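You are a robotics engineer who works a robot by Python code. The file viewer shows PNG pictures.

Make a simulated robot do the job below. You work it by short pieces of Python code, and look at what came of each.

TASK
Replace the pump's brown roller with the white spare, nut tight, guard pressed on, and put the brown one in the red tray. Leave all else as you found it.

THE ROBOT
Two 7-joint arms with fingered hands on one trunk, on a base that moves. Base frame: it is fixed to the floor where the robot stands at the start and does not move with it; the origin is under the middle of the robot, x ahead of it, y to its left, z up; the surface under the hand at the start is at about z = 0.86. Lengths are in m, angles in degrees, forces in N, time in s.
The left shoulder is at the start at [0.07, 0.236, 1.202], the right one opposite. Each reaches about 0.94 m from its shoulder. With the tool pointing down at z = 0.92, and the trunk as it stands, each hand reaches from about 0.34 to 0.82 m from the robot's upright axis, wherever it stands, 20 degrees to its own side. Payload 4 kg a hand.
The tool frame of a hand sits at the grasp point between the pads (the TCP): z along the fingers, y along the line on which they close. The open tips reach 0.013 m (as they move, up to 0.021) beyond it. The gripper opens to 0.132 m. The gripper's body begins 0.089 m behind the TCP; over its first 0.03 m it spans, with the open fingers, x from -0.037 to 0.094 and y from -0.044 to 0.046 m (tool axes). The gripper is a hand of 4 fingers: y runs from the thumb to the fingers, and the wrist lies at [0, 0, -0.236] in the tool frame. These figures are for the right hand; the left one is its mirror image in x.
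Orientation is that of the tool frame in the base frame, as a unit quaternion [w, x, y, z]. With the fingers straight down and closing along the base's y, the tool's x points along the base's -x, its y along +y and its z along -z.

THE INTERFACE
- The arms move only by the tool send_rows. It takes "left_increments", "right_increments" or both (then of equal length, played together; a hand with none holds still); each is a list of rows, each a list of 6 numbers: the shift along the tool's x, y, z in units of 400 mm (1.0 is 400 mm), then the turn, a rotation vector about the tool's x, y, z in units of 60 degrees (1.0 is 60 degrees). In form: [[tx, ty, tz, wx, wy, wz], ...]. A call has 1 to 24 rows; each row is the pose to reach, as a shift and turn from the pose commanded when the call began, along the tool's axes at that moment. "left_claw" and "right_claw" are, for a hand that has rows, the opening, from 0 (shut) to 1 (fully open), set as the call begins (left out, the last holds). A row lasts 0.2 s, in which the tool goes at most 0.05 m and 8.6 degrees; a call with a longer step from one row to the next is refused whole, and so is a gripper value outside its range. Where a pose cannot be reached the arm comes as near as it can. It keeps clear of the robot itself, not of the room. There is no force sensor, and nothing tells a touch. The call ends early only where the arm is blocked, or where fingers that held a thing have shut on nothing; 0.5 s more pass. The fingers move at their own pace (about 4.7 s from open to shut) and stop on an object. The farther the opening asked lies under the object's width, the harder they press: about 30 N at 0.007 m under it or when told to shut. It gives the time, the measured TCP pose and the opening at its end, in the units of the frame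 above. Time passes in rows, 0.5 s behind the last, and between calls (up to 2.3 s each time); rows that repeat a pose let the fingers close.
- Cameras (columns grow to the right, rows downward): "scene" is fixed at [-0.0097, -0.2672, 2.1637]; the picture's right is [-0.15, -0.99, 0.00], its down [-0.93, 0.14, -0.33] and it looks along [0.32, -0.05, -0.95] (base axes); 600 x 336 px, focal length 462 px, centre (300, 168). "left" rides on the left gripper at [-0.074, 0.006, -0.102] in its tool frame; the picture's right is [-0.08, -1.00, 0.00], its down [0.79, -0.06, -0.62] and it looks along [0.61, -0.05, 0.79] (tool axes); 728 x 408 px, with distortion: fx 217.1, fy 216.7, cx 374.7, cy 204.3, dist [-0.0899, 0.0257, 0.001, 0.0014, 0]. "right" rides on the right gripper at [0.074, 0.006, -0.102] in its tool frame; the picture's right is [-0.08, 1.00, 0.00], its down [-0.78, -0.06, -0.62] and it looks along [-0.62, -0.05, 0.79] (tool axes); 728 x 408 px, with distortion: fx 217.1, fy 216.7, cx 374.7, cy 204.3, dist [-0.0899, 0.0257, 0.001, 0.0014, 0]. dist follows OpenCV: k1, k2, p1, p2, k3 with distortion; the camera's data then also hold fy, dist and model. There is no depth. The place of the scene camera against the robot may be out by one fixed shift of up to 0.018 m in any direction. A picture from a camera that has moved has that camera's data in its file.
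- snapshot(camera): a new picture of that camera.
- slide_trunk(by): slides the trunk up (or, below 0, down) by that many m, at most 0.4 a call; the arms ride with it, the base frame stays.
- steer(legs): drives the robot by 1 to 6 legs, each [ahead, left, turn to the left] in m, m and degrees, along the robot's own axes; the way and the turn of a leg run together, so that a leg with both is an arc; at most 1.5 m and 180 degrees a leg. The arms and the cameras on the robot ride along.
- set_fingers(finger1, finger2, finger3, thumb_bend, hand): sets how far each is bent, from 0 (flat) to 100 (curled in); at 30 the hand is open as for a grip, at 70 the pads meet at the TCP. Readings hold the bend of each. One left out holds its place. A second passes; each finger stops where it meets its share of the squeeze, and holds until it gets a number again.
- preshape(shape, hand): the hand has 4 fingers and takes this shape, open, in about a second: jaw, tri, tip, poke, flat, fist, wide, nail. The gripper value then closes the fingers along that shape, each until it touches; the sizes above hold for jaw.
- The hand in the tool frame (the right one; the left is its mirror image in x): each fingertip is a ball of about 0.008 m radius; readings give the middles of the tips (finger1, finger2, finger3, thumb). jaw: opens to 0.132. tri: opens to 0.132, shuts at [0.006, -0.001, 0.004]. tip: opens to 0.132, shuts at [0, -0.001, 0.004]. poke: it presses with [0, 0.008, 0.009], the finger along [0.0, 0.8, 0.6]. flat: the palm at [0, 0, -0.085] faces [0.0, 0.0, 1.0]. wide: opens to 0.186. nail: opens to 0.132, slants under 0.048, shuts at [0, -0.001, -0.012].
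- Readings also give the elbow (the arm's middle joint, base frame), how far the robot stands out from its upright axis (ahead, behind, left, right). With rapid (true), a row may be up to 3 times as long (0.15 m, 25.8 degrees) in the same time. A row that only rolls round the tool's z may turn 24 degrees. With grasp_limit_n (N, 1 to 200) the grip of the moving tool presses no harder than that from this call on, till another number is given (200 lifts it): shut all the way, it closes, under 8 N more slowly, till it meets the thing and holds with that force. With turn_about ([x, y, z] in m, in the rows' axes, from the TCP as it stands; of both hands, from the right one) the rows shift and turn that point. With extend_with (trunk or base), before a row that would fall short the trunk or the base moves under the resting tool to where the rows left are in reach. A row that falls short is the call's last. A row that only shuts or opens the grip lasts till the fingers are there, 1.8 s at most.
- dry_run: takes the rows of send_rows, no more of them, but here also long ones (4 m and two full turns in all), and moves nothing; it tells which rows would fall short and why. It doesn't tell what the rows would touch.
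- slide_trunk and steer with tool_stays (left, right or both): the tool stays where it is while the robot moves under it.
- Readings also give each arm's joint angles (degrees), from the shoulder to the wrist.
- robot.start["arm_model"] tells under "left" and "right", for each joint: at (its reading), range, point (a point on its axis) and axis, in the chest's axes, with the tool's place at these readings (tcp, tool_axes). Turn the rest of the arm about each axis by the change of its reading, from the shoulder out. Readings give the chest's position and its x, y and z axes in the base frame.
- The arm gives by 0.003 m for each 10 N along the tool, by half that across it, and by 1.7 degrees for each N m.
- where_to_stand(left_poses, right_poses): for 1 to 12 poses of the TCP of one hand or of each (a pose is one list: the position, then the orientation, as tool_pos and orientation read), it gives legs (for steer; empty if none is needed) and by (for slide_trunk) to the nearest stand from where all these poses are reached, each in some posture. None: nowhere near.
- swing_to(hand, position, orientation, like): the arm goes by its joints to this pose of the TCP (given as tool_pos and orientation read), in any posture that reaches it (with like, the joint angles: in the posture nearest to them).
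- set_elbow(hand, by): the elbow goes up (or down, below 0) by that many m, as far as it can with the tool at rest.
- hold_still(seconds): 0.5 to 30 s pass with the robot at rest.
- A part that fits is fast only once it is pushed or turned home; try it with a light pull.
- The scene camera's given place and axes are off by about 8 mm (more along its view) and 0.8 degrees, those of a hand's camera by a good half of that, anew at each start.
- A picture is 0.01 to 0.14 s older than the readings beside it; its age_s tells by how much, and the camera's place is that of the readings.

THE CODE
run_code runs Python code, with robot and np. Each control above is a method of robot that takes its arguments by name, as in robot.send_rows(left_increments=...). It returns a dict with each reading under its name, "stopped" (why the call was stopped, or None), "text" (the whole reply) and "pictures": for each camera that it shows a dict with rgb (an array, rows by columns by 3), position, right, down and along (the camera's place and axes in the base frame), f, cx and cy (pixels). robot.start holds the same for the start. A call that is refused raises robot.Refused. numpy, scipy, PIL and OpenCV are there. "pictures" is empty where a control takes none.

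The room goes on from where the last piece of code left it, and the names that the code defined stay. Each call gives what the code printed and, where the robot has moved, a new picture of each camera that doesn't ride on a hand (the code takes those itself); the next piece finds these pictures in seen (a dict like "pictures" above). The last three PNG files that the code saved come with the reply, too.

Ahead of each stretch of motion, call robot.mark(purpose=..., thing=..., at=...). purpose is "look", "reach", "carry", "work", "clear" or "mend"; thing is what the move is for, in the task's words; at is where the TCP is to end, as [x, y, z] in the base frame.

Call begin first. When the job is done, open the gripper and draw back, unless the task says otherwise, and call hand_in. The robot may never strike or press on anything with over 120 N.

Request:
begin()

```text
The code runs in /workdir/runs/start0.
t: 0.0
left_tool_pos: [0.4838, -0.0293, 1.1752]
left_orientation: [-0.001, 0.0, 1.0, 0.0]
left_opening: 0.1317
left_shape: jaw
left_bend: [30.0, 30.0, 30.0, 30.0]
left_fingertips: [[-0.0224, 0.0746, 0.0053], [0.0007, 0.0739, 0.0052], [0.0232, 0.0742, 0.0047], [0.0006, -0.0758, 0.0043]]
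left_joint angles: [145.0, 0.2, -116.7, 84.6, -70.9, 57.1, -99.2]
left_elbow: [0.2821, 0.2117, 1.4793]
right_tool_pos: [0.3763, -0.4266, 1.0916]
right_orientation: [-0.001, 0.0, 1.0, 0.001]
right_opening: 0.1319
right_shape: jaw
right_bend: [30.0, 30.0, 30.0, 30.0]
right_fingertips: [[0.0234, 0.0744, 0.0056], [-0.0005, 0.0735, 0.0046], [-0.0234, 0.0743, 0.0046], [-0.0003, -0.0753, 0.004]]
right_joint angles: [2.3, 125.4, 12.0, 121.3, -81.0, 37.0, 37.5]
right_elbow: [0.0919, -0.5176, 1.4102]
trunk travel left (down, up): [-0.681, 0.259]
robot x, y, heading: [0.0013, -0.0007, -0.0]
stands out: [0.585, 0.288, 0.302, 0.602]
chest position: [0.0025, -0.0025, 1.2017]
chest axes: [[1.0, 0.0, -0.0026], [0.0, 1.0, 0.0018], [0.0026, -0.0018, 1.0]]
at 0 s; pictures: scene
```

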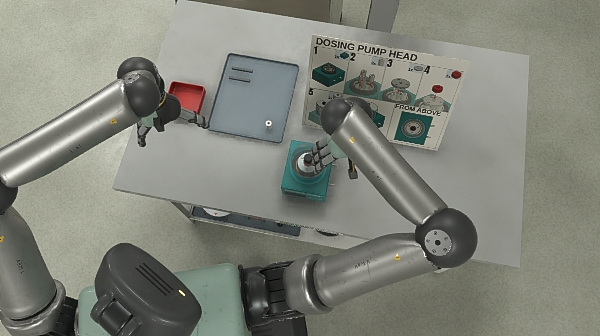

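```python
from PIL import Image
import cv2
print(robot.start.keys())
print(robot.start['arm_model'])
def save(p,name,scale=1,crop=None):
    im=Image.fromarray(p['rgb'])
    if crop: im=im.crop(crop)
    if scale!=1: im=im.resize((int(im.width*scale),int(im.height*scale)),Image.LANCZOS)
    im.save(name)
S0=robot.snapshot(camera='scene')
print(S0.keys())
s=S0['pictures']['scene']; print({k:v for k,v in s.items() if k!='rgb'})
l=robot.snapshot(camera='left')['pictures']['left'];print({k:v for k,v in l.items() if k!='rgb'})
r=robot.snapshot(camera='right')['pictures']['right'];print({k:v for k,v in r.items() if k!='rgb'})
save(s,'s.png',4,(150,0,500,250)); save(l,'l.png',2); save(r,'r.png',2)
```

```text
dict_keys(['stopped', 'text', 't', 'left_tool_pos', 'left_orientation', 'left_opening', 'left_shape', 'left_bend', 'left_fingertips', 'left_joint angles', 'left_elbow', 'right_tool_pos', 'right_orientation', 'right_opening', 'right_shape', 'right_bend', 'right_fingertips', 'right_joint angles', 'right_elbow', 'trunk travel left (down, up)', 'robot x, y, heading', 'stands out', 'chest position', 'chest axes', 'pictures', 'arm_model'])
{'left': {'at': [145.03, 0.17, -116.74, 84.56, -70.87, 57.07, -99.21], 'range': [[-66.0, 170.0], [-23.0, 147.0], [-147.0, 147.0], [2.0, 144.0], [-84.0, 84.0], [-115.0, 115.0], [-172.0, 172.0]], 'point': [[0.0669, 0.1644, 0.0002], [0.0669, 0.2376, 0.0], [0.1264, 0.2381, 0.0856], [0.2769, 0.2111, 0.2773], [0.4122, -0.0352, 0.2548], [0.4774, -0.0248, 0.2124], [0.4776, -0.0249, 0.1574]], 'axis': [[0.0, -1.0, 0.0018], [-0.821, 0.001, 0.571], [-0.571, -0.0044, -0.8209], [0.7324, 0.449, -0.5118], [-0.5333, -0.089, -0.8412], [-0.1599, 0.9871, -0.0031], [-0.0041, 0.0025, 1.0]], 'slides': [False, False, False, False, False, False, False], 'tcp': [0.4783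, -0.0254, -0.0239], 'tool_axes': [[-1.0, 0.0001, -0.0041], [0.0001, 1.0, -0.0025], [0.0041, -0.0025, -1.0]]}, 'right': {'at': [2.28, 125.44, 11.96, 121.35, -80.99, 36.98, 37.5], 'range': [[-66.0, 170.0], [-23.0, 147.0], [-147.0, 147.0], [2.0, 144.0], [-84.0, 84.0], [-115.0, 115.0], [-172.0, 172.0]], 'point': [[0.0669, -0.1601, 0.0007], [0.0669, -0.2334, 0.0009], [0.0643, -0.3182, 0.0614], [0.0888, -0.5123, 0.2092], [0.3397, -0.3847, 0.1938], [0.3687, -0.4223, 0.1313], [0.369, -0.4224, 0.0763]], 'axis': [[0.0, -1.0, 0.0018], [-0.9991, -0.0001, -0.0423], [-0.0245, -0.8137, 0.5808], [-0.2408, 0.5687, 0.7866], [0.4838, -0.6322, 0.6052], [0.7934, 0.6088, 0.0018], [0.0042, -0.0026, -1.0]], 'slides': [False, False, False, False, False, False, False], 'tcp': [0.3697, -0.4229, -0.1051], 'tool_axes': [[-1.0, 0.0, -0.0042], [0.0, 1.0, -0.0026], [0.0042, -0.0026, -1.0]]}}
dict_keys(['stopped', 'text', 'taken', 'pictures'])
{'position': array([-0.0097, -0.2672,  2.1637]), 'right': array([-0.1511, -0.9885,  0.    ]), 'down': array([-0.9345,  0.1428, -0.326 ]), 'along': array([ 0.3222, -0.0492, -0.9454]), 'f': 461.6, 'cx': 300.0, 'cy': 168.0, 'age_s': 0.051}
{'position': array([ 0.5589, -0.0242,  1.2755]), 'right': array([ 7.77e-02, -9.97e-01, -5.00e-04]), 'down': array([-0.7838, -0.0614,  0.618 ]), 'along': array([-0.6162, -0.0477, -0.7862]), 'f': 217.1, 'cx': 374.7, 'cy': 204.3, 'fy': 216.7, 'dist': array([-0.0899,  0.0257,  0.001 ,  0.0014,  0.    ]), 'model': 'radial', 'age_s': 0.051}
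{'position': array([ 0.3006, -0.4229,  1.1938]), 'right': array([0.0773, 0.997 , 0.0026]), 'down': array([ 0.7857, -0.0626,  0.6154]), 'along': array([ 0.6137, -0.0456, -0.7882]), 'f': 217.1, 'cx': 374.7, 'cy': 204.3, 'fy': 216.7, 'dist': array([-0.0899,  0.0257,  0.001 ,  0.0014,  0.    ]), 'model': 'radial', 'age_s': 0.034}
at 0 s; pictures: s.png, l.png, r.png
```

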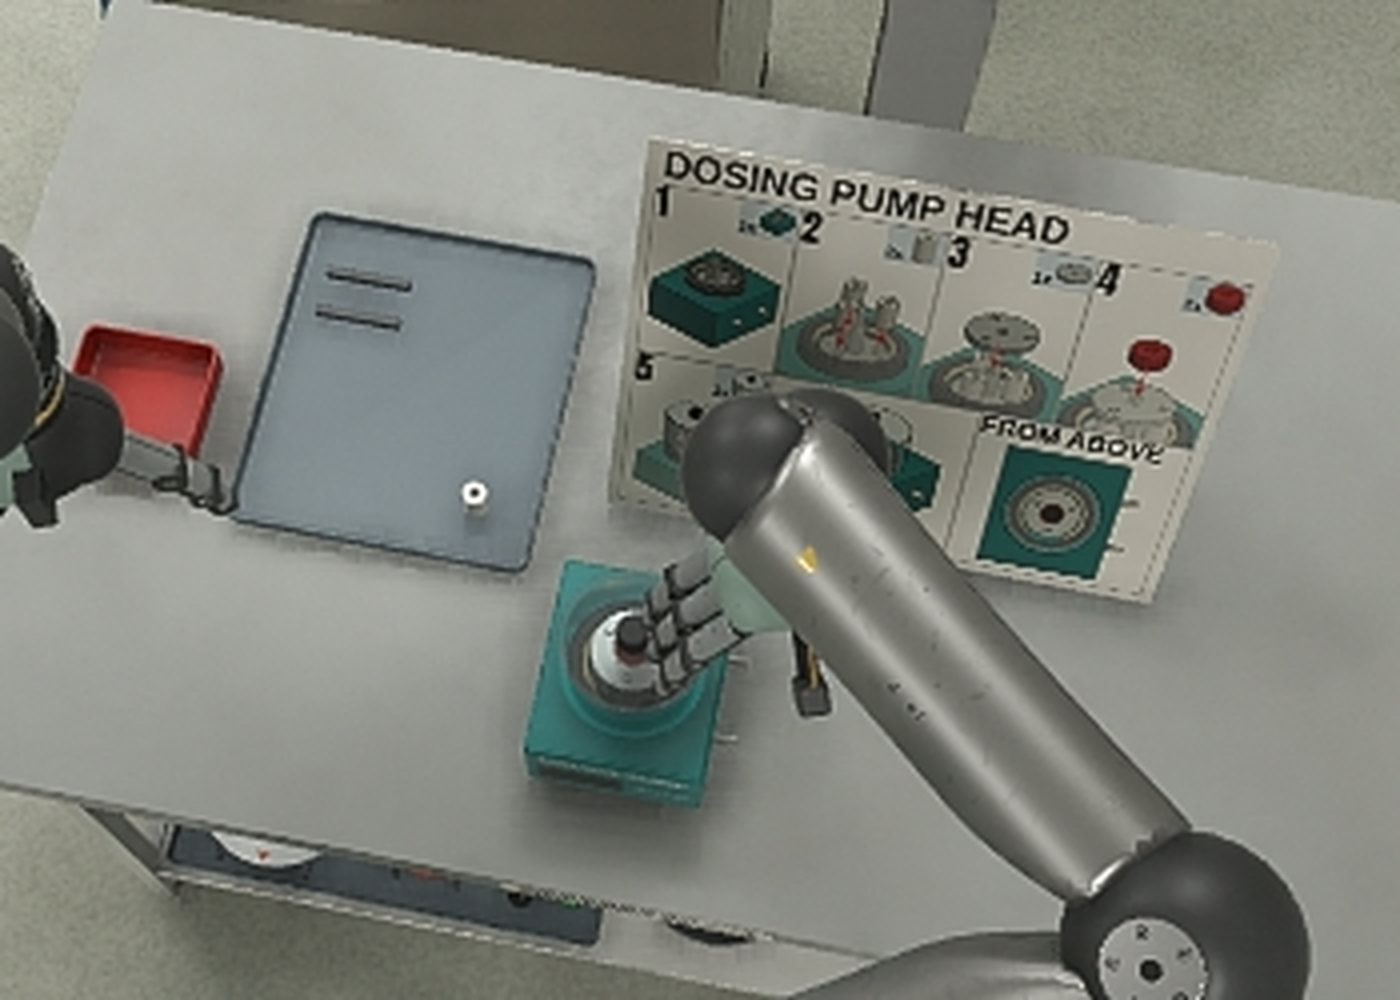

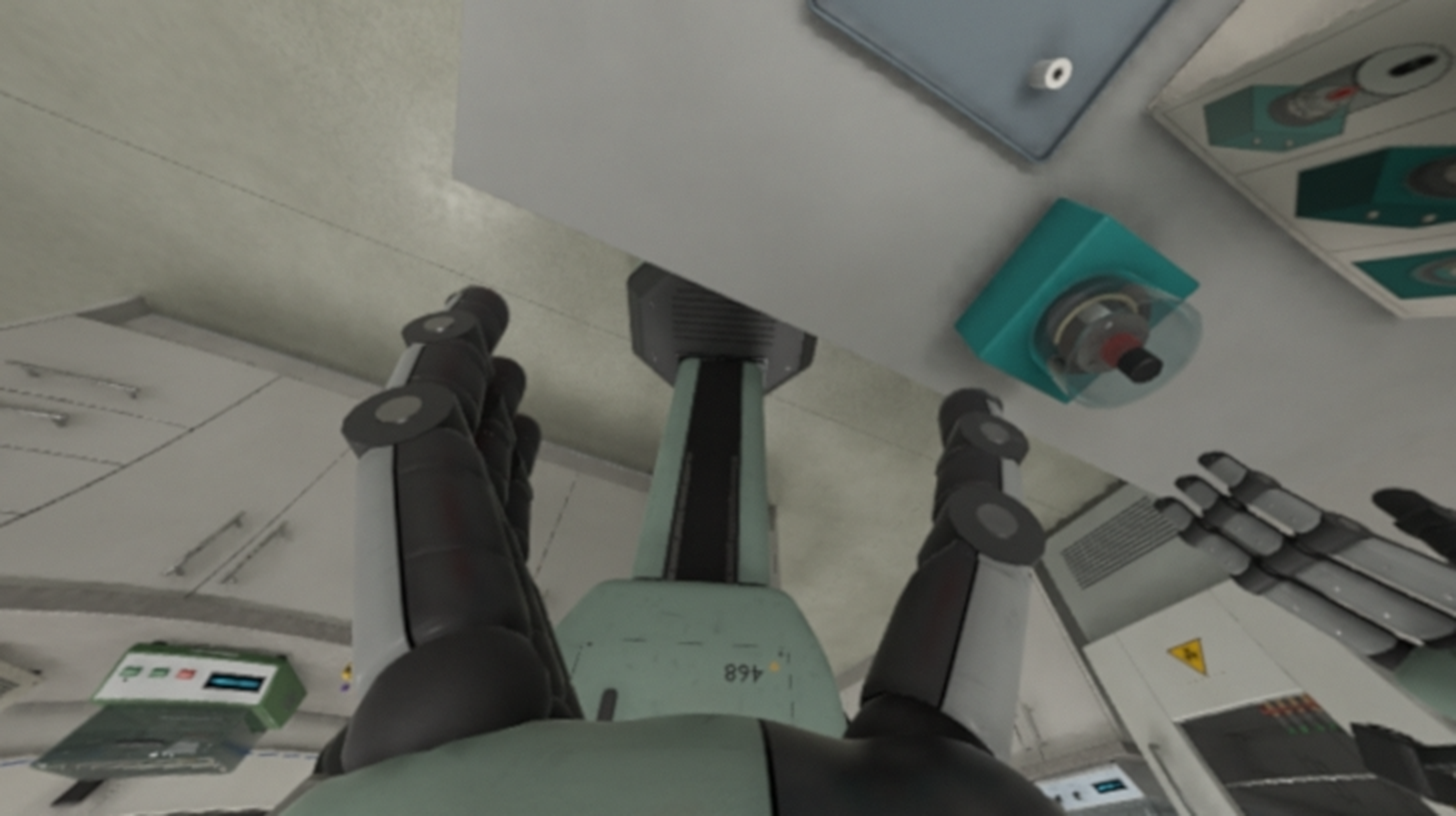

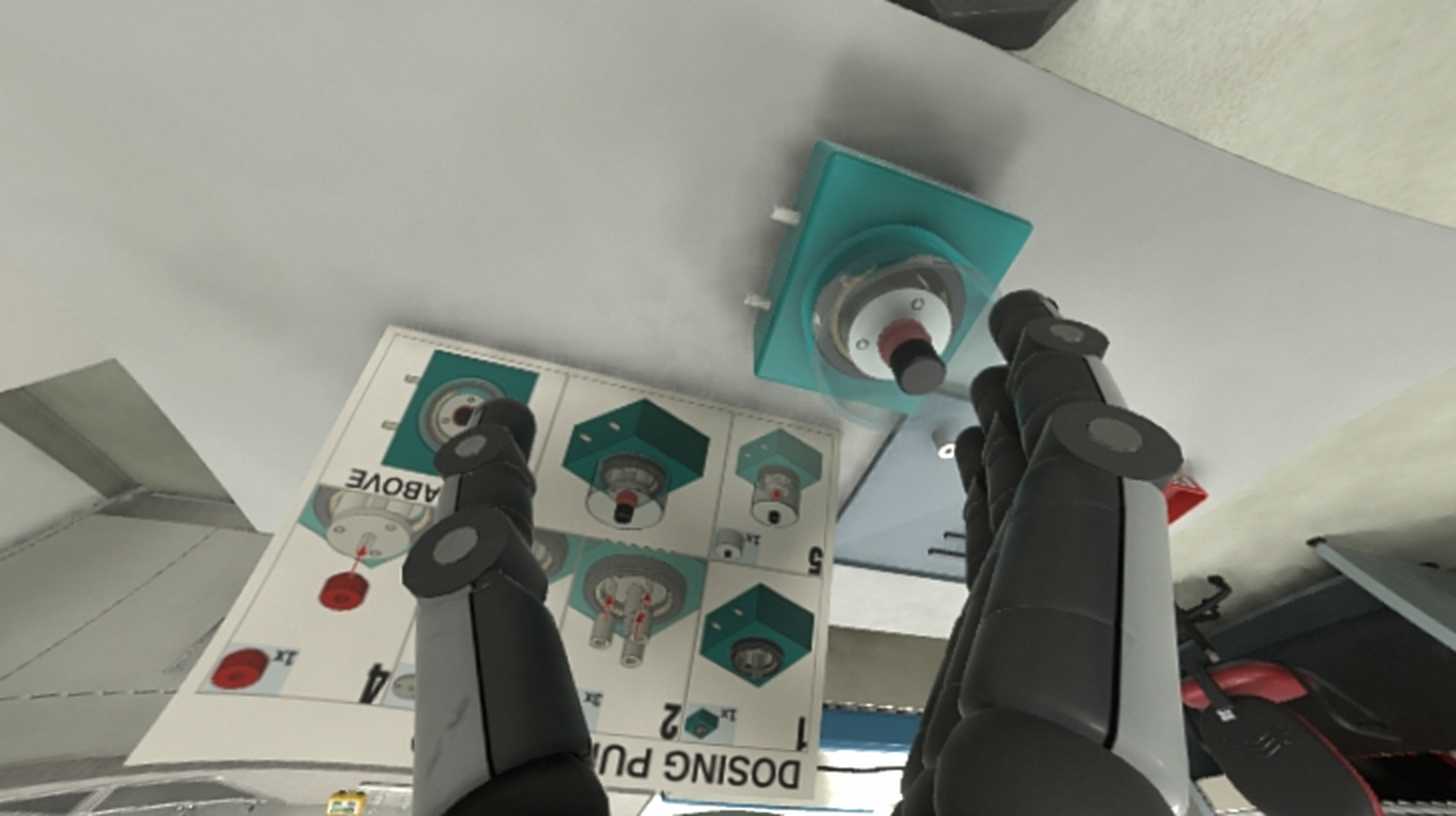

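```python
def snap(cam,n=4):
    ps=[robot.snapshot(camera=cam)['pictures'][cam] for i in range(n)]
    p=dict(ps[-1]); p['rgb']=np.mean([q['rgb'].astype(float) for q in ps],0).round().astype(np.uint8)
    return p
s=snap('scene',6); l=snap('left',6); r=snap('right',6)
s0,l0,r0=s,l,r
def save(p,name,scale=1,crop=None,rot=0,grid=0):
    from PIL import ImageDraw
    im=Image.fromarray(p['rgb'])
    if crop: im=im.crop(crop)
    if scale!=1: im=im.resize((int(im.width*scale),int(im.height*scale)),Image.BICUBIC)
    if grid:
        d=ImageDraw.Draw(im); c=crop or (0,0,p['rgb'].shape[1],p['rgb'].shape[0])
        for x in range((c[0]//grid+1)*grid,c[2],grid):
            X=(x-c[0]+.5)*scale; d.line([(X,0),(X,8)],fill=(255,255,0)); d.text((X+2,8),str(x),fill=(255,255,0))
        for y in range((c[1]//grid+1)*grid,c[3],grid):
            Y=(y-c[1]+.5)*scale; d.line([(0,Y),(8,Y)],fill=(255,255,0)); d.text((10,Y-4),str(y),fill=(255,255,0))
    if rot: im=im.rotate(rot,expand=True)
    im.save(name)
save(r,'a.png',5,(80,150,430,408),rot=180)
save(r,'b.png',7,(365,60,525,220),grid=10)
save(l,'c.png',8,(470,90,610,215),grid=10)
```

```text
at 0 s; pictures: a.png, b.png, c.png
```

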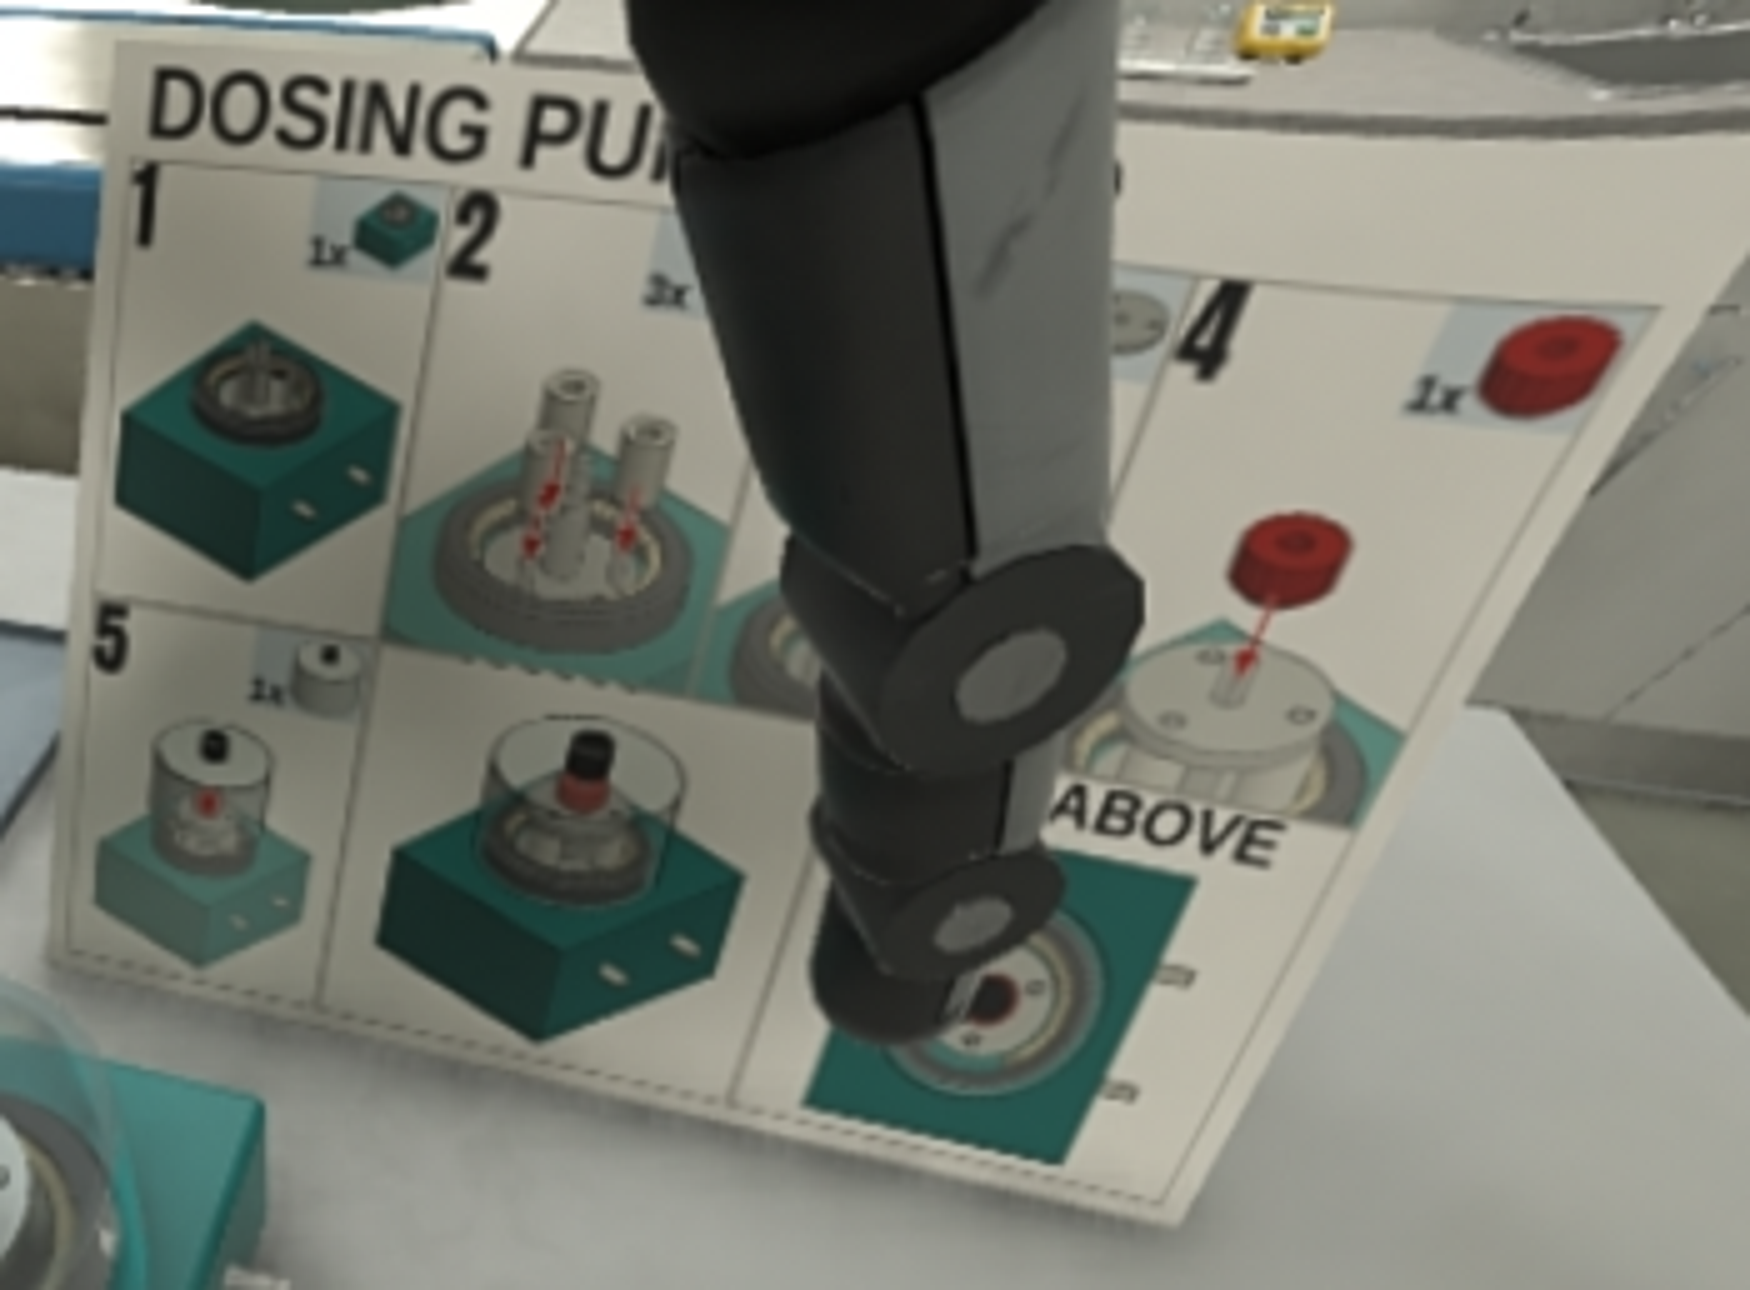

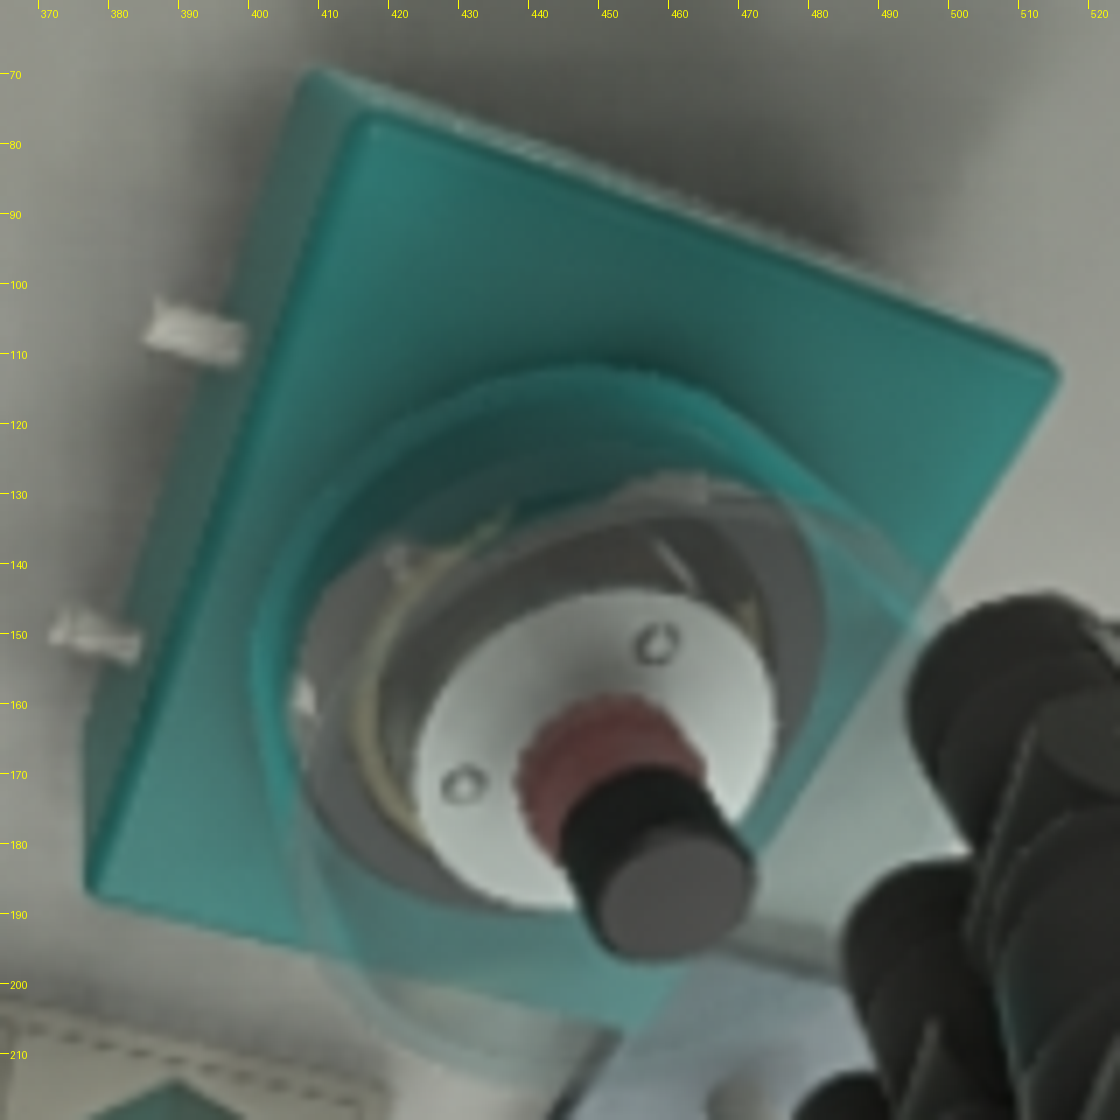

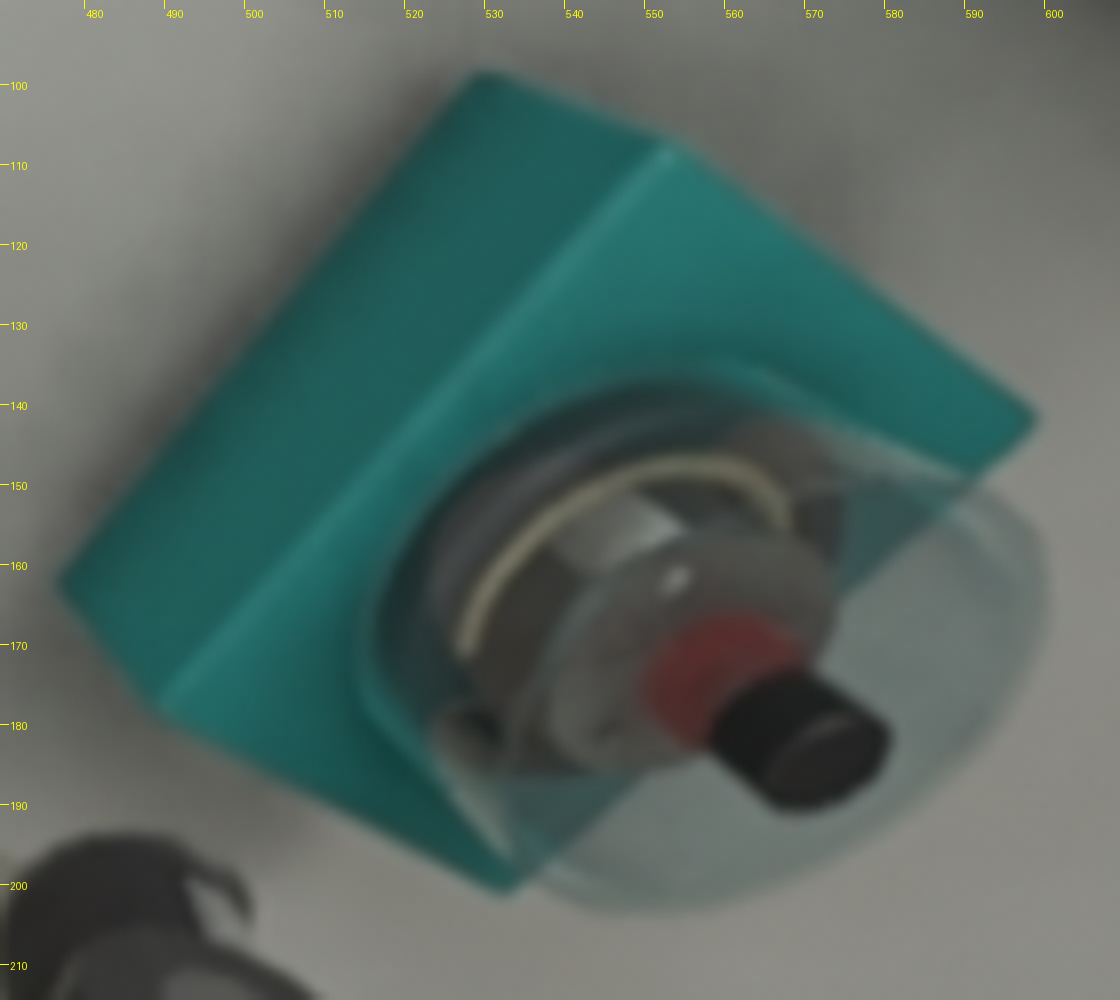

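```python
from scipy.spatial.transform import Rotation as Rot, Slerp
from scipy.optimize import least_squares
def K(p): return np.array([[p['f'],0,p['cx']],[0,p.get('fy',p['f']),p['cy']],[0,0,1.]])
def D(p): return np.array(p.get('dist',np.zeros(5)),float)
def RC(p):
    M=np.array([p['right'],p['down'],p['along']]).T
    u,_,vt=np.linalg.svd(M); return u@vt
def ray(p,uv):
    x=cv2.undistortPointsIter(np.array([[uv]],float),K(p),D(p),None,None,(3,100,1e-9))[0,0]
    d=RC(p)@np.array([x[0],x[1],1]); return np.array(p['position']),d/np.linalg.norm(d)
def proj(p,X):
    X=np.atleast_2d(X).astype(float); Xc=(X-p['position'])@RC(p)
    return cv2.projectPoints(Xc,np.zeros(3),np.zeros(3),K(p),D(p))[0][:,0]
def onz(p,uv,z):
    o,d=ray(p,uv); return o+d*(z-o[2])/d[2]
def tri(obs):
    A=np.zeros((3,3));b=np.zeros(3)
    for p,uv in obs:
        o,d=ray(p,uv);M=np.eye(3)-np.outer(d,d);A+=M;b+=M@o
    X=np.linalg.solve(A,b)
    return X,[np.round(proj(p,X)[0]-uv,1) for p,uv in obs]
np.set_printoptions(precision=4,suppress=True,linewidth=150)
for n,a,b in [('knob',(461.5,187.5),(573,184.7)),('c--',(416.5,76),(532.5,201.5)),('c-+',(516,112),(489,178)),('c+-',(377.5,187),(599.5,142)),('c++',(456,207),(553,108)),('spare',(474,225.5),(528.5,36.5))]:
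    print(n,tri([(r,a),(l,b)]))
save(s,'a.png',12,(265,125,355,215),grid=10)
save(s,'b.png',8,(155,40,315,155),grid=10)
save(l,'c.png',12,(490,10,570,90),grid=10)
```

```text
knob (array([ 0.4196, -0.3417,  1.0141]), [array([ 4.2, -5.6]), array([ 5.3, -2. ])])
c-- (array([ 0.328 , -0.3758,  0.9309]), [array([ 4. , -6.3]), array([ 3.2, -2.1])])
c-+ (array([ 0.3739, -0.2564,  0.932 ]), [array([ 3.6, -3.8]), array([ 2.2, -2. ])])
c+- (array([ 0.4636, -0.4273,  0.9358]), [array([ 2.6, -4.4]), array([ 5.8, -1.7])])
c++ (array([ 0.5086, -0.3103,  0.9363]), [array([ 2.8, -4. ]), array([ 5.6, -2.8])])
spare (array([ 0.5928, -0.2506,  0.8947]), [array([ 2.1, -3. ]), array([ 5.4, -3.9])])
at 0 s; pictures: a.png, b.png, c.png
```

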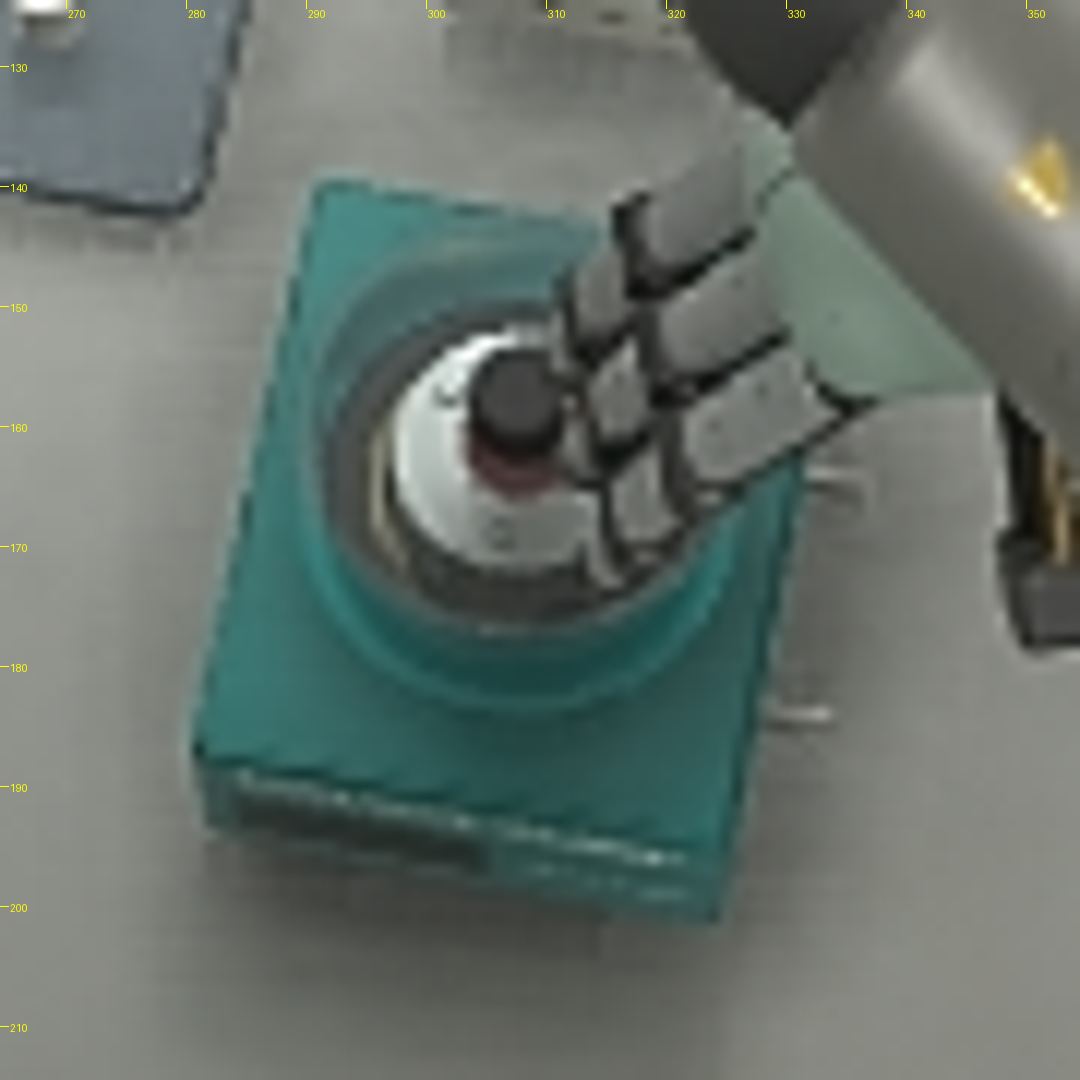

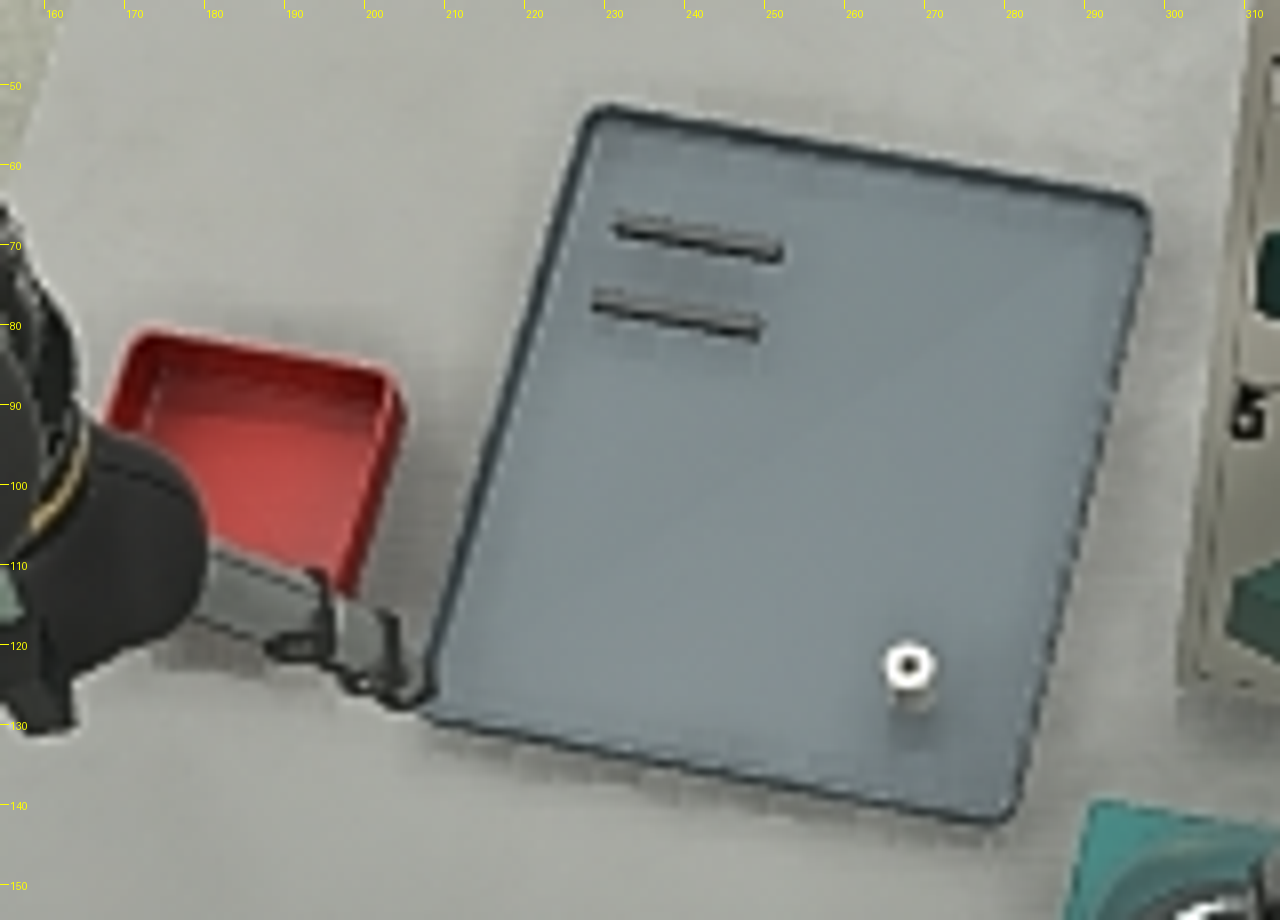

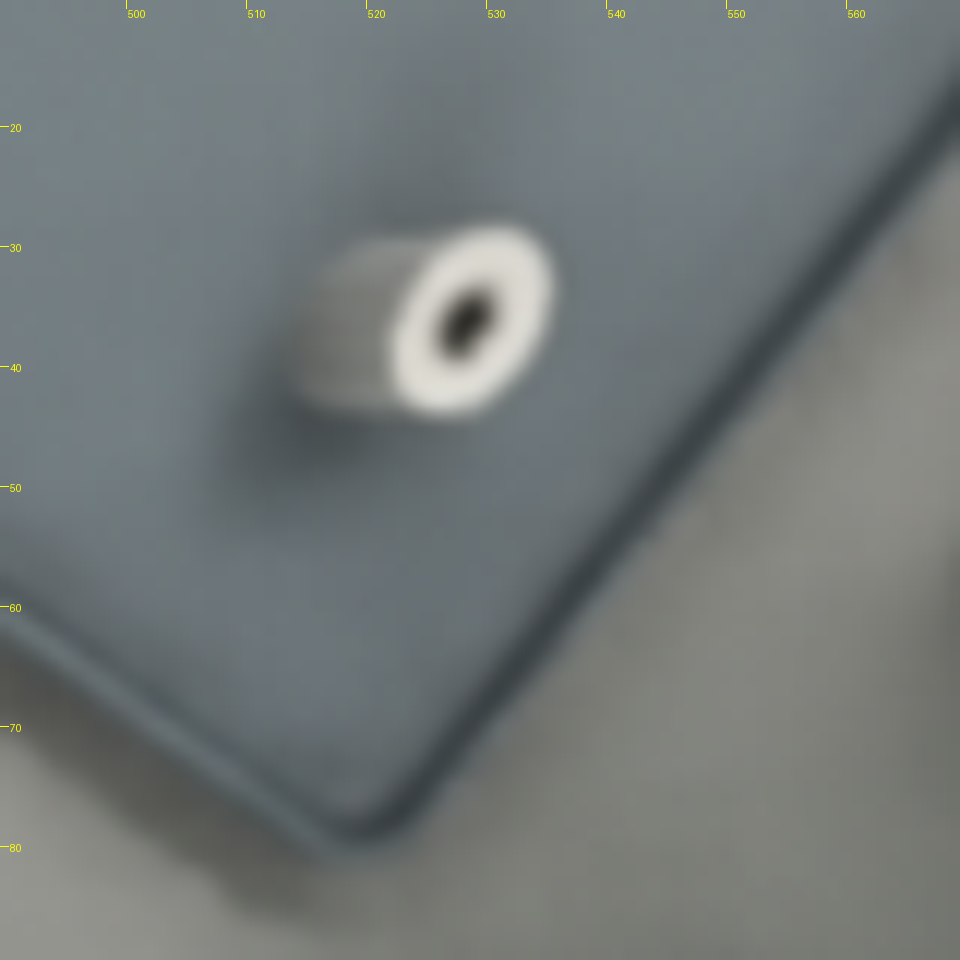

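```python
CAL={'scene':np.zeros(6),'left':np.zeros(6),'right':np.zeros(6)}
def corr(p,c=None):
    c=CAL[p['cam']] if c is None else c
    R=RC(p); q=dict(p); R2=R@Rot.from_rotvec(c[3:]).as_matrix()
    q['position']=np.array(p['position'])+R@c[:3]; q['right'],q['down'],q['along']=R2.T
    return q
s0['cam']='scene';l0['cam']='left';r0['cam']='right'
OBS={
'knob':[(r0,(461.5,187.5)),(l0,(573,184.7)),(s0,(307.5,157.3))],
'c--':[(r0,(416.3,75.5)),(l0,(532.5,202)),(s0,(325.5,195))],
'c-+':[(r0,(517,112)),(l0,(489,178)),(s0,(280.5,187))],
'c+-':[(r0,(377,187.3)),(l0,(600,142))],
'c++':[(r0,(456,207)),(l0,(553.5,107.5)),(s0,(290.8,139.2))],
'spare':[(r0,(474,225.5)),(l0,(528.4,36.4)),(s0,(268.1,122.5))],
'b--':[(r0,(408.7,68.5)),(s0,(324.2,201.5))],
'b-+':[(l0,(476,162)),(s0,(281.5,193.5))],
'tray':[(l0,(519.5,79.5)),(s0,(279.7,141.8))],
}
names=list(OBS); X0=np.array([tri(OBS[n])[0] for n in names])
cams=['scene','left','right']
def res(v):
    C={c:v[6*i:6*i+6] for i,c in enumerate(cams)}; X=v[18:].reshape(-1,3); o=[]
    for n,x in zip(names,X):
        for p,uv in OBS[n]: o+=list((proj(corr(p,C[p['cam']]),x)[0]-uv)/0.6)
    o+=list(C['scene']/np.r_[[.012]*3,[.014]*3])+list(C['left']/np.r_[[.004]*3,[.008]*3])+list(C['right']/np.r_[[.004]*3,[.008]*3])
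    z=X[1:5,2]; o+=list((z-z.mean())/0.0007)
    o+=list((X[6,:2]-X[1,:2])/.001)+list((X[7,:2]-X[2,:2])/.001)+[(X[6,2]-X[7,2])/.001]
    return np.array(o)
f=least_squares(res,np.r_[np.zeros(18),X0.ravel()],x_scale=0.005)
print(f.cost); 
for i,c in enumerate(cams): CAL[c]=f.x[6*i:6*i+6]; print(c,CAL[c][:3],np.degrees(CAL[c][3:]))
for n,x in zip(names,f.x[18:].reshape(-1,3)): print(n,x)
sc=corr(s0)
for n,uv,z in [('tray',(228.5,52.5),.87),('tray',(298.5,65),.87),('tray',(280.5,143),.87),('tray',(207,129),.87),('rail',(231,66.5),.875),('rail',(252,69.8),.875),('rail',(228.5,76),.875),('rail',(249.5,79.5),.875),('red',(171.5,80.5),.89),('red',(204,86),.89),('red',(196,113),.89),('table',(113,187),.86),('table',(520,267),.86),('card',(302,125),.86),('card',(438,151),.86)]:
    print(n,onz(sc,uv,z))
```

```text
6.785114593263497
scene [-0.0029 -0.0047 -0.0022] [ 0.1433 -0.2928  0.7474]
left [ 0.003   0.0002 -0.0034] [ 0.0165  0.5083 -0.317 ]
right [ 0.0024 -0.0042  0.0008] [ 0.2392 -0.0366 -0.0818]
knob [ 0.4192 -0.3443  1.015 ]
c-- [ 0.3283 -0.3788  0.9355]
c-+ [ 0.3727 -0.2602  0.9352]
c+- [ 0.465  -0.4298  0.9356]
c++ [ 0.5093 -0.3123  0.9356]
spare [ 0.5929 -0.2522  0.8929]
b-- [ 0.3279 -0.3785  0.8691]
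b-+ [ 0.3728 -0.2602  0.869 ]
tray [ 0.5352 -0.2794  0.8704]
tray [ 0.8737 -0.1604  0.87  ]
tray [ 0.7892 -0.3782  0.87  ]
tray [ 0.5303 -0.2807  0.87  ]
tray [ 0.6135 -0.0648  0.87  ]
rail [ 0.817  -0.1629  0.875 ]
rail [ 0.7937 -0.228   0.875 ]
rail [ 0.7837 -0.1511  0.875 ]
rail [ 0.76   -0.2156  0.875 ]
red [0.7885 0.0264 0.89  ]
red [ 0.752  -0.0727  0.89  ]
red [ 0.6629 -0.0397  0.89  ]
table [0.4773 0.2305 0.86  ]
table [ 0.0567 -0.8825  0.86  ]
card [ 0.5829 -0.3555  0.86  ]
card [ 0.4297 -0.7476  0.86  ]
at 0 s; pictures: none, as the robot has not moved
```

```python
def q2R(q): return Rot.from_quat([q[1],q[2],q[3],q[0]])
def R2q(R): q=R.as_quat(); return [q[3],q[0],q[1],q[2]]
DOWN=q2R([0,0,1,0])
def yawR(a): return Rot.from_euler('z',a,degrees=True)*DOWN
CMD={h:[np.array(robot.start[h+'_tool_pos']),q2R(robot.start[h+'_orientation'])] for h in('left','right')}
LAST=robot.start
def rows_of(h,poses):
    p0,R0=CMD[h]; out=[]; prev=np.zeros(3)
    for p,R in poses:
        w=(R0.inv()*R).as_rotvec(); n=np.linalg.norm(w)
        if n>1e-9:
            c=[w+k*2*np.pi*w/n for k in(-1,0,1)]; w=min(c,key=lambda a:np.linalg.norm(a-prev))
        prev=w
        out.append([float(x) for x in np.r_[R0.inv().apply(np.array(p)-p0)/0.4,np.degrees(w)/60]])
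    return out
def dry(h,poses):
    r=robot.dry_run(**{h+'_increments':rows_of(h,poses)}); return r['text']
for h,p,y in [('left',[.419,-.344,.975],-60),('left',[.419,-.344,.975],-120),('left',[.419,-.344,1.04],0),('left',[.419,-.344,.975],90),('right',[.789,-.189,.885],0),('right',[.725,-.005,.895],0),('right',[.71,-.02,.895],60),('right',[.419,-.344,.99],60),('right',[.419,-.344,.99],-120)]:
    print(h,p,y,dry(h,[(p,yawR(y))]),'\n')
def overlay(p,name,crop,scale,circles=[],pts=[],grid=10,gain=1):
    from PIL import ImageDraw
    q=dict(p); q['rgb']=np.clip(p['rgb'].astype(float)*gain,0,255).astype(np.uint8)
    save(q,name,scale,crop,grid=grid); im=Image.open(name); d=ImageDraw.Draw(im); pc=corr(p)
    T=lambda uv:[((u-crop[0]+.5)*scale,(v-crop[1]+.5)*scale) for u,v in uv]
    a=np.linspace(0,2*np.pi,49)
    for c,rad in circles:
        for x,y in T(proj(pc,np.array(c)+rad*np.c_[np.cos(a),np.sin(a),0*a])): d.ellipse([x-1,y-1,x+1,y+1],fill=(255,0,255))
    for x,y in (T(proj(pc,np.array(pts))) if len(pts) else []):
        d.line([x-6,y,x+6,y],fill=(0,255,0));d.line([x,y-6,x,y+6],fill=(0,255,0))
    im.save(name)
cx,cy=.4192,-.3443
cs=[((cx,cy,1.015),.0105),((cx,cy,.998),.0105),((cx,cy,.998),.05),((cx,cy,.9355),.05),((cx,cy,.972),.0275),((cx,cy,.972),.013),((cx,cy,.985),.013)]
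overlay(r0,'a.png',(365,90,525,230),7,cs);overlay(l0,'b.png',(490,110,610,215),8,cs)
```

```text
left [0.419, -0.344, 0.975] -60 left hand would fall short: row 1 (row 1: the arm would meet the robot's body; short by 0.233 m and 37.0 degrees; no clear posture reaches the last pose from here; it does with the base 0.0 m ahead and -0.2 to the left; it does with the tool turned by [-26.0, -15.0, 0.0] degrees about the base axes; with extend_with the robot looks for a place from which the rows are in reach)
left fingertips at the last pose, as now bent (base frame): [[0.494, -0.326, 0.97], [0.483, -0.306, 0.97], [0.471, -0.286, 0.97], [0.353, -0.381, 0.971]] 

left [0.419, -0.344, 0.975] -120 left hand would fall short: row 1 (row 1: the arm would meet the robot's body; short by 0.225 m and 72.0 degrees; no clear posture reaches the last pose from here; it does with the base 0.0 m ahead and -0.2 to the left; it does with the tool turned by [-29.0, -8.0, 0.0] degrees about the base axes; with extend_with the robot looks for a place from which the rows are in reach)
left fingertips at the last pose, as now bent (base frame): [[0.471, -0.4, 0.97], [0.483, -0.38, 0.97], [0.494, -0.36, 0.97], [0.353, -0.305, 0.971]] 

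left [0.419, -0.344, 1.04] 0 left hand would fall short: row 1 (row 1: the arm would meet the robot's body; short by 0.22 m and 0.0 degrees; no clear posture reaches the last pose from here; it does with the base 0.0 m ahead and -0.2 to the left; it does with the tool turned by [-30.0, 0.0, 0.0] degrees about the base axes; with extend_with the robot looks for a place from which the rows are in reach)
left fingertips at the last pose, as now bent (base frame): [[0.442, -0.269, 1.035], [0.419, -0.269, 1.035], [0.396, -0.269, 1.035], [0.419, -0.419, 1.036]] 

left [0.419, -0.344, 0.975] 90 left hand would fall short: row 1 (row 1: the arm would meet the robot's body; short by 0.216 m and 51.0 degrees; no clear posture reaches the last pose from here; it does with the base 0.0 m ahead and -0.2 to the left; it does with the tool turned by [-30.0, 0.0, 0.0] degrees about the base axes; with extend_with the robot looks for a place from which the rows are in reach)
left fingertips at the last pose, as now bent (base frame): [[0.345, -0.32, 0.97], [0.345, -0.343, 0.97], [0.345, -0.366, 0.97], [0.495, -0.343, 0.971]] 

right [0.789, -0.189, 0.885] 0 right hand would fall short: row 1 (row 1: joint 1, 2 at its end (1 is at the shoulder); short by 0.212 m and 0.0 degrees; no clear posture reaches the last pose from here; it does with the base 0.1 m ahead and 0.0 to the left; it does with the tool turned by [21.0, -21.0, 0.0] degrees about the base axes; with extend_with the robot looks for a place from which the rows are in reach)
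right fingertips at the last pose, as now bent (base frame): [[0.764, -0.115, 0.882], [0.787, -0.115, 0.882], [0.81, -0.115, 0.882], [0.787, -0.264, 0.884]] 

right [0.725, -0.005, 0.895] 0 right hand would fall short: row 1 (row 1: joint 1, 2, 5 at its end (1 is at the shoulder); short by 0.27 m and 0.0 degrees; another posture of the arm reaches the last pose; with extend_with the robot looks for a place from which the rows are in reach)
right fingertips at the last pose, as now bent (base frame): [[0.7, 0.069, 0.892], [0.723, 0.069, 0.892], [0.746, 0.069, 0.892], [0.723, -0.08, 0.893]] 

right [0.71, -0.02, 0.895] 60 right hand would fall short: row 1 (row 1: joint 1, 2, 5 at its end (1 is at the shoulder); short by 0.251 m and 27.0 degrees; another posture of the arm reaches the last pose; with extend_with the robot looks for a place from which the rows are in reach)
right fingertips at the last pose, as now bent (base frame): [[0.633, -0.002, 0.892], [0.644, 0.017, 0.892], [0.656, 0.037, 0.892], [0.773, -0.057, 0.893]] 

right [0.419, -0.344, 0.99] 60 every row is in reach
right fingertips at the last pose, as now bent (base frame): [[0.342, -0.326, 0.987], [0.353, -0.306, 0.987], [0.365, -0.286, 0.987], [0.482, -0.381, 0.988]] 

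right [0.419, -0.344, 0.99] -120 right hand would fall short: row 1 (row 1: joint 5, 7 at its end (1 is at the shoulder); short by 0.003 m and 3.0 degrees; another posture of the arm reaches the last pose; with extend_with the robot looks for a place from which the rows are in reach)
right fingertips at the last pose, as now bent (base frame): [[0.493, -0.36, 0.987], [0.481, -0.38, 0.987], [0.47, -0.4, 0.987], [0.352, -0.306, 0.988]]
at 0 s; pictures: scene, a.png, b.png
```

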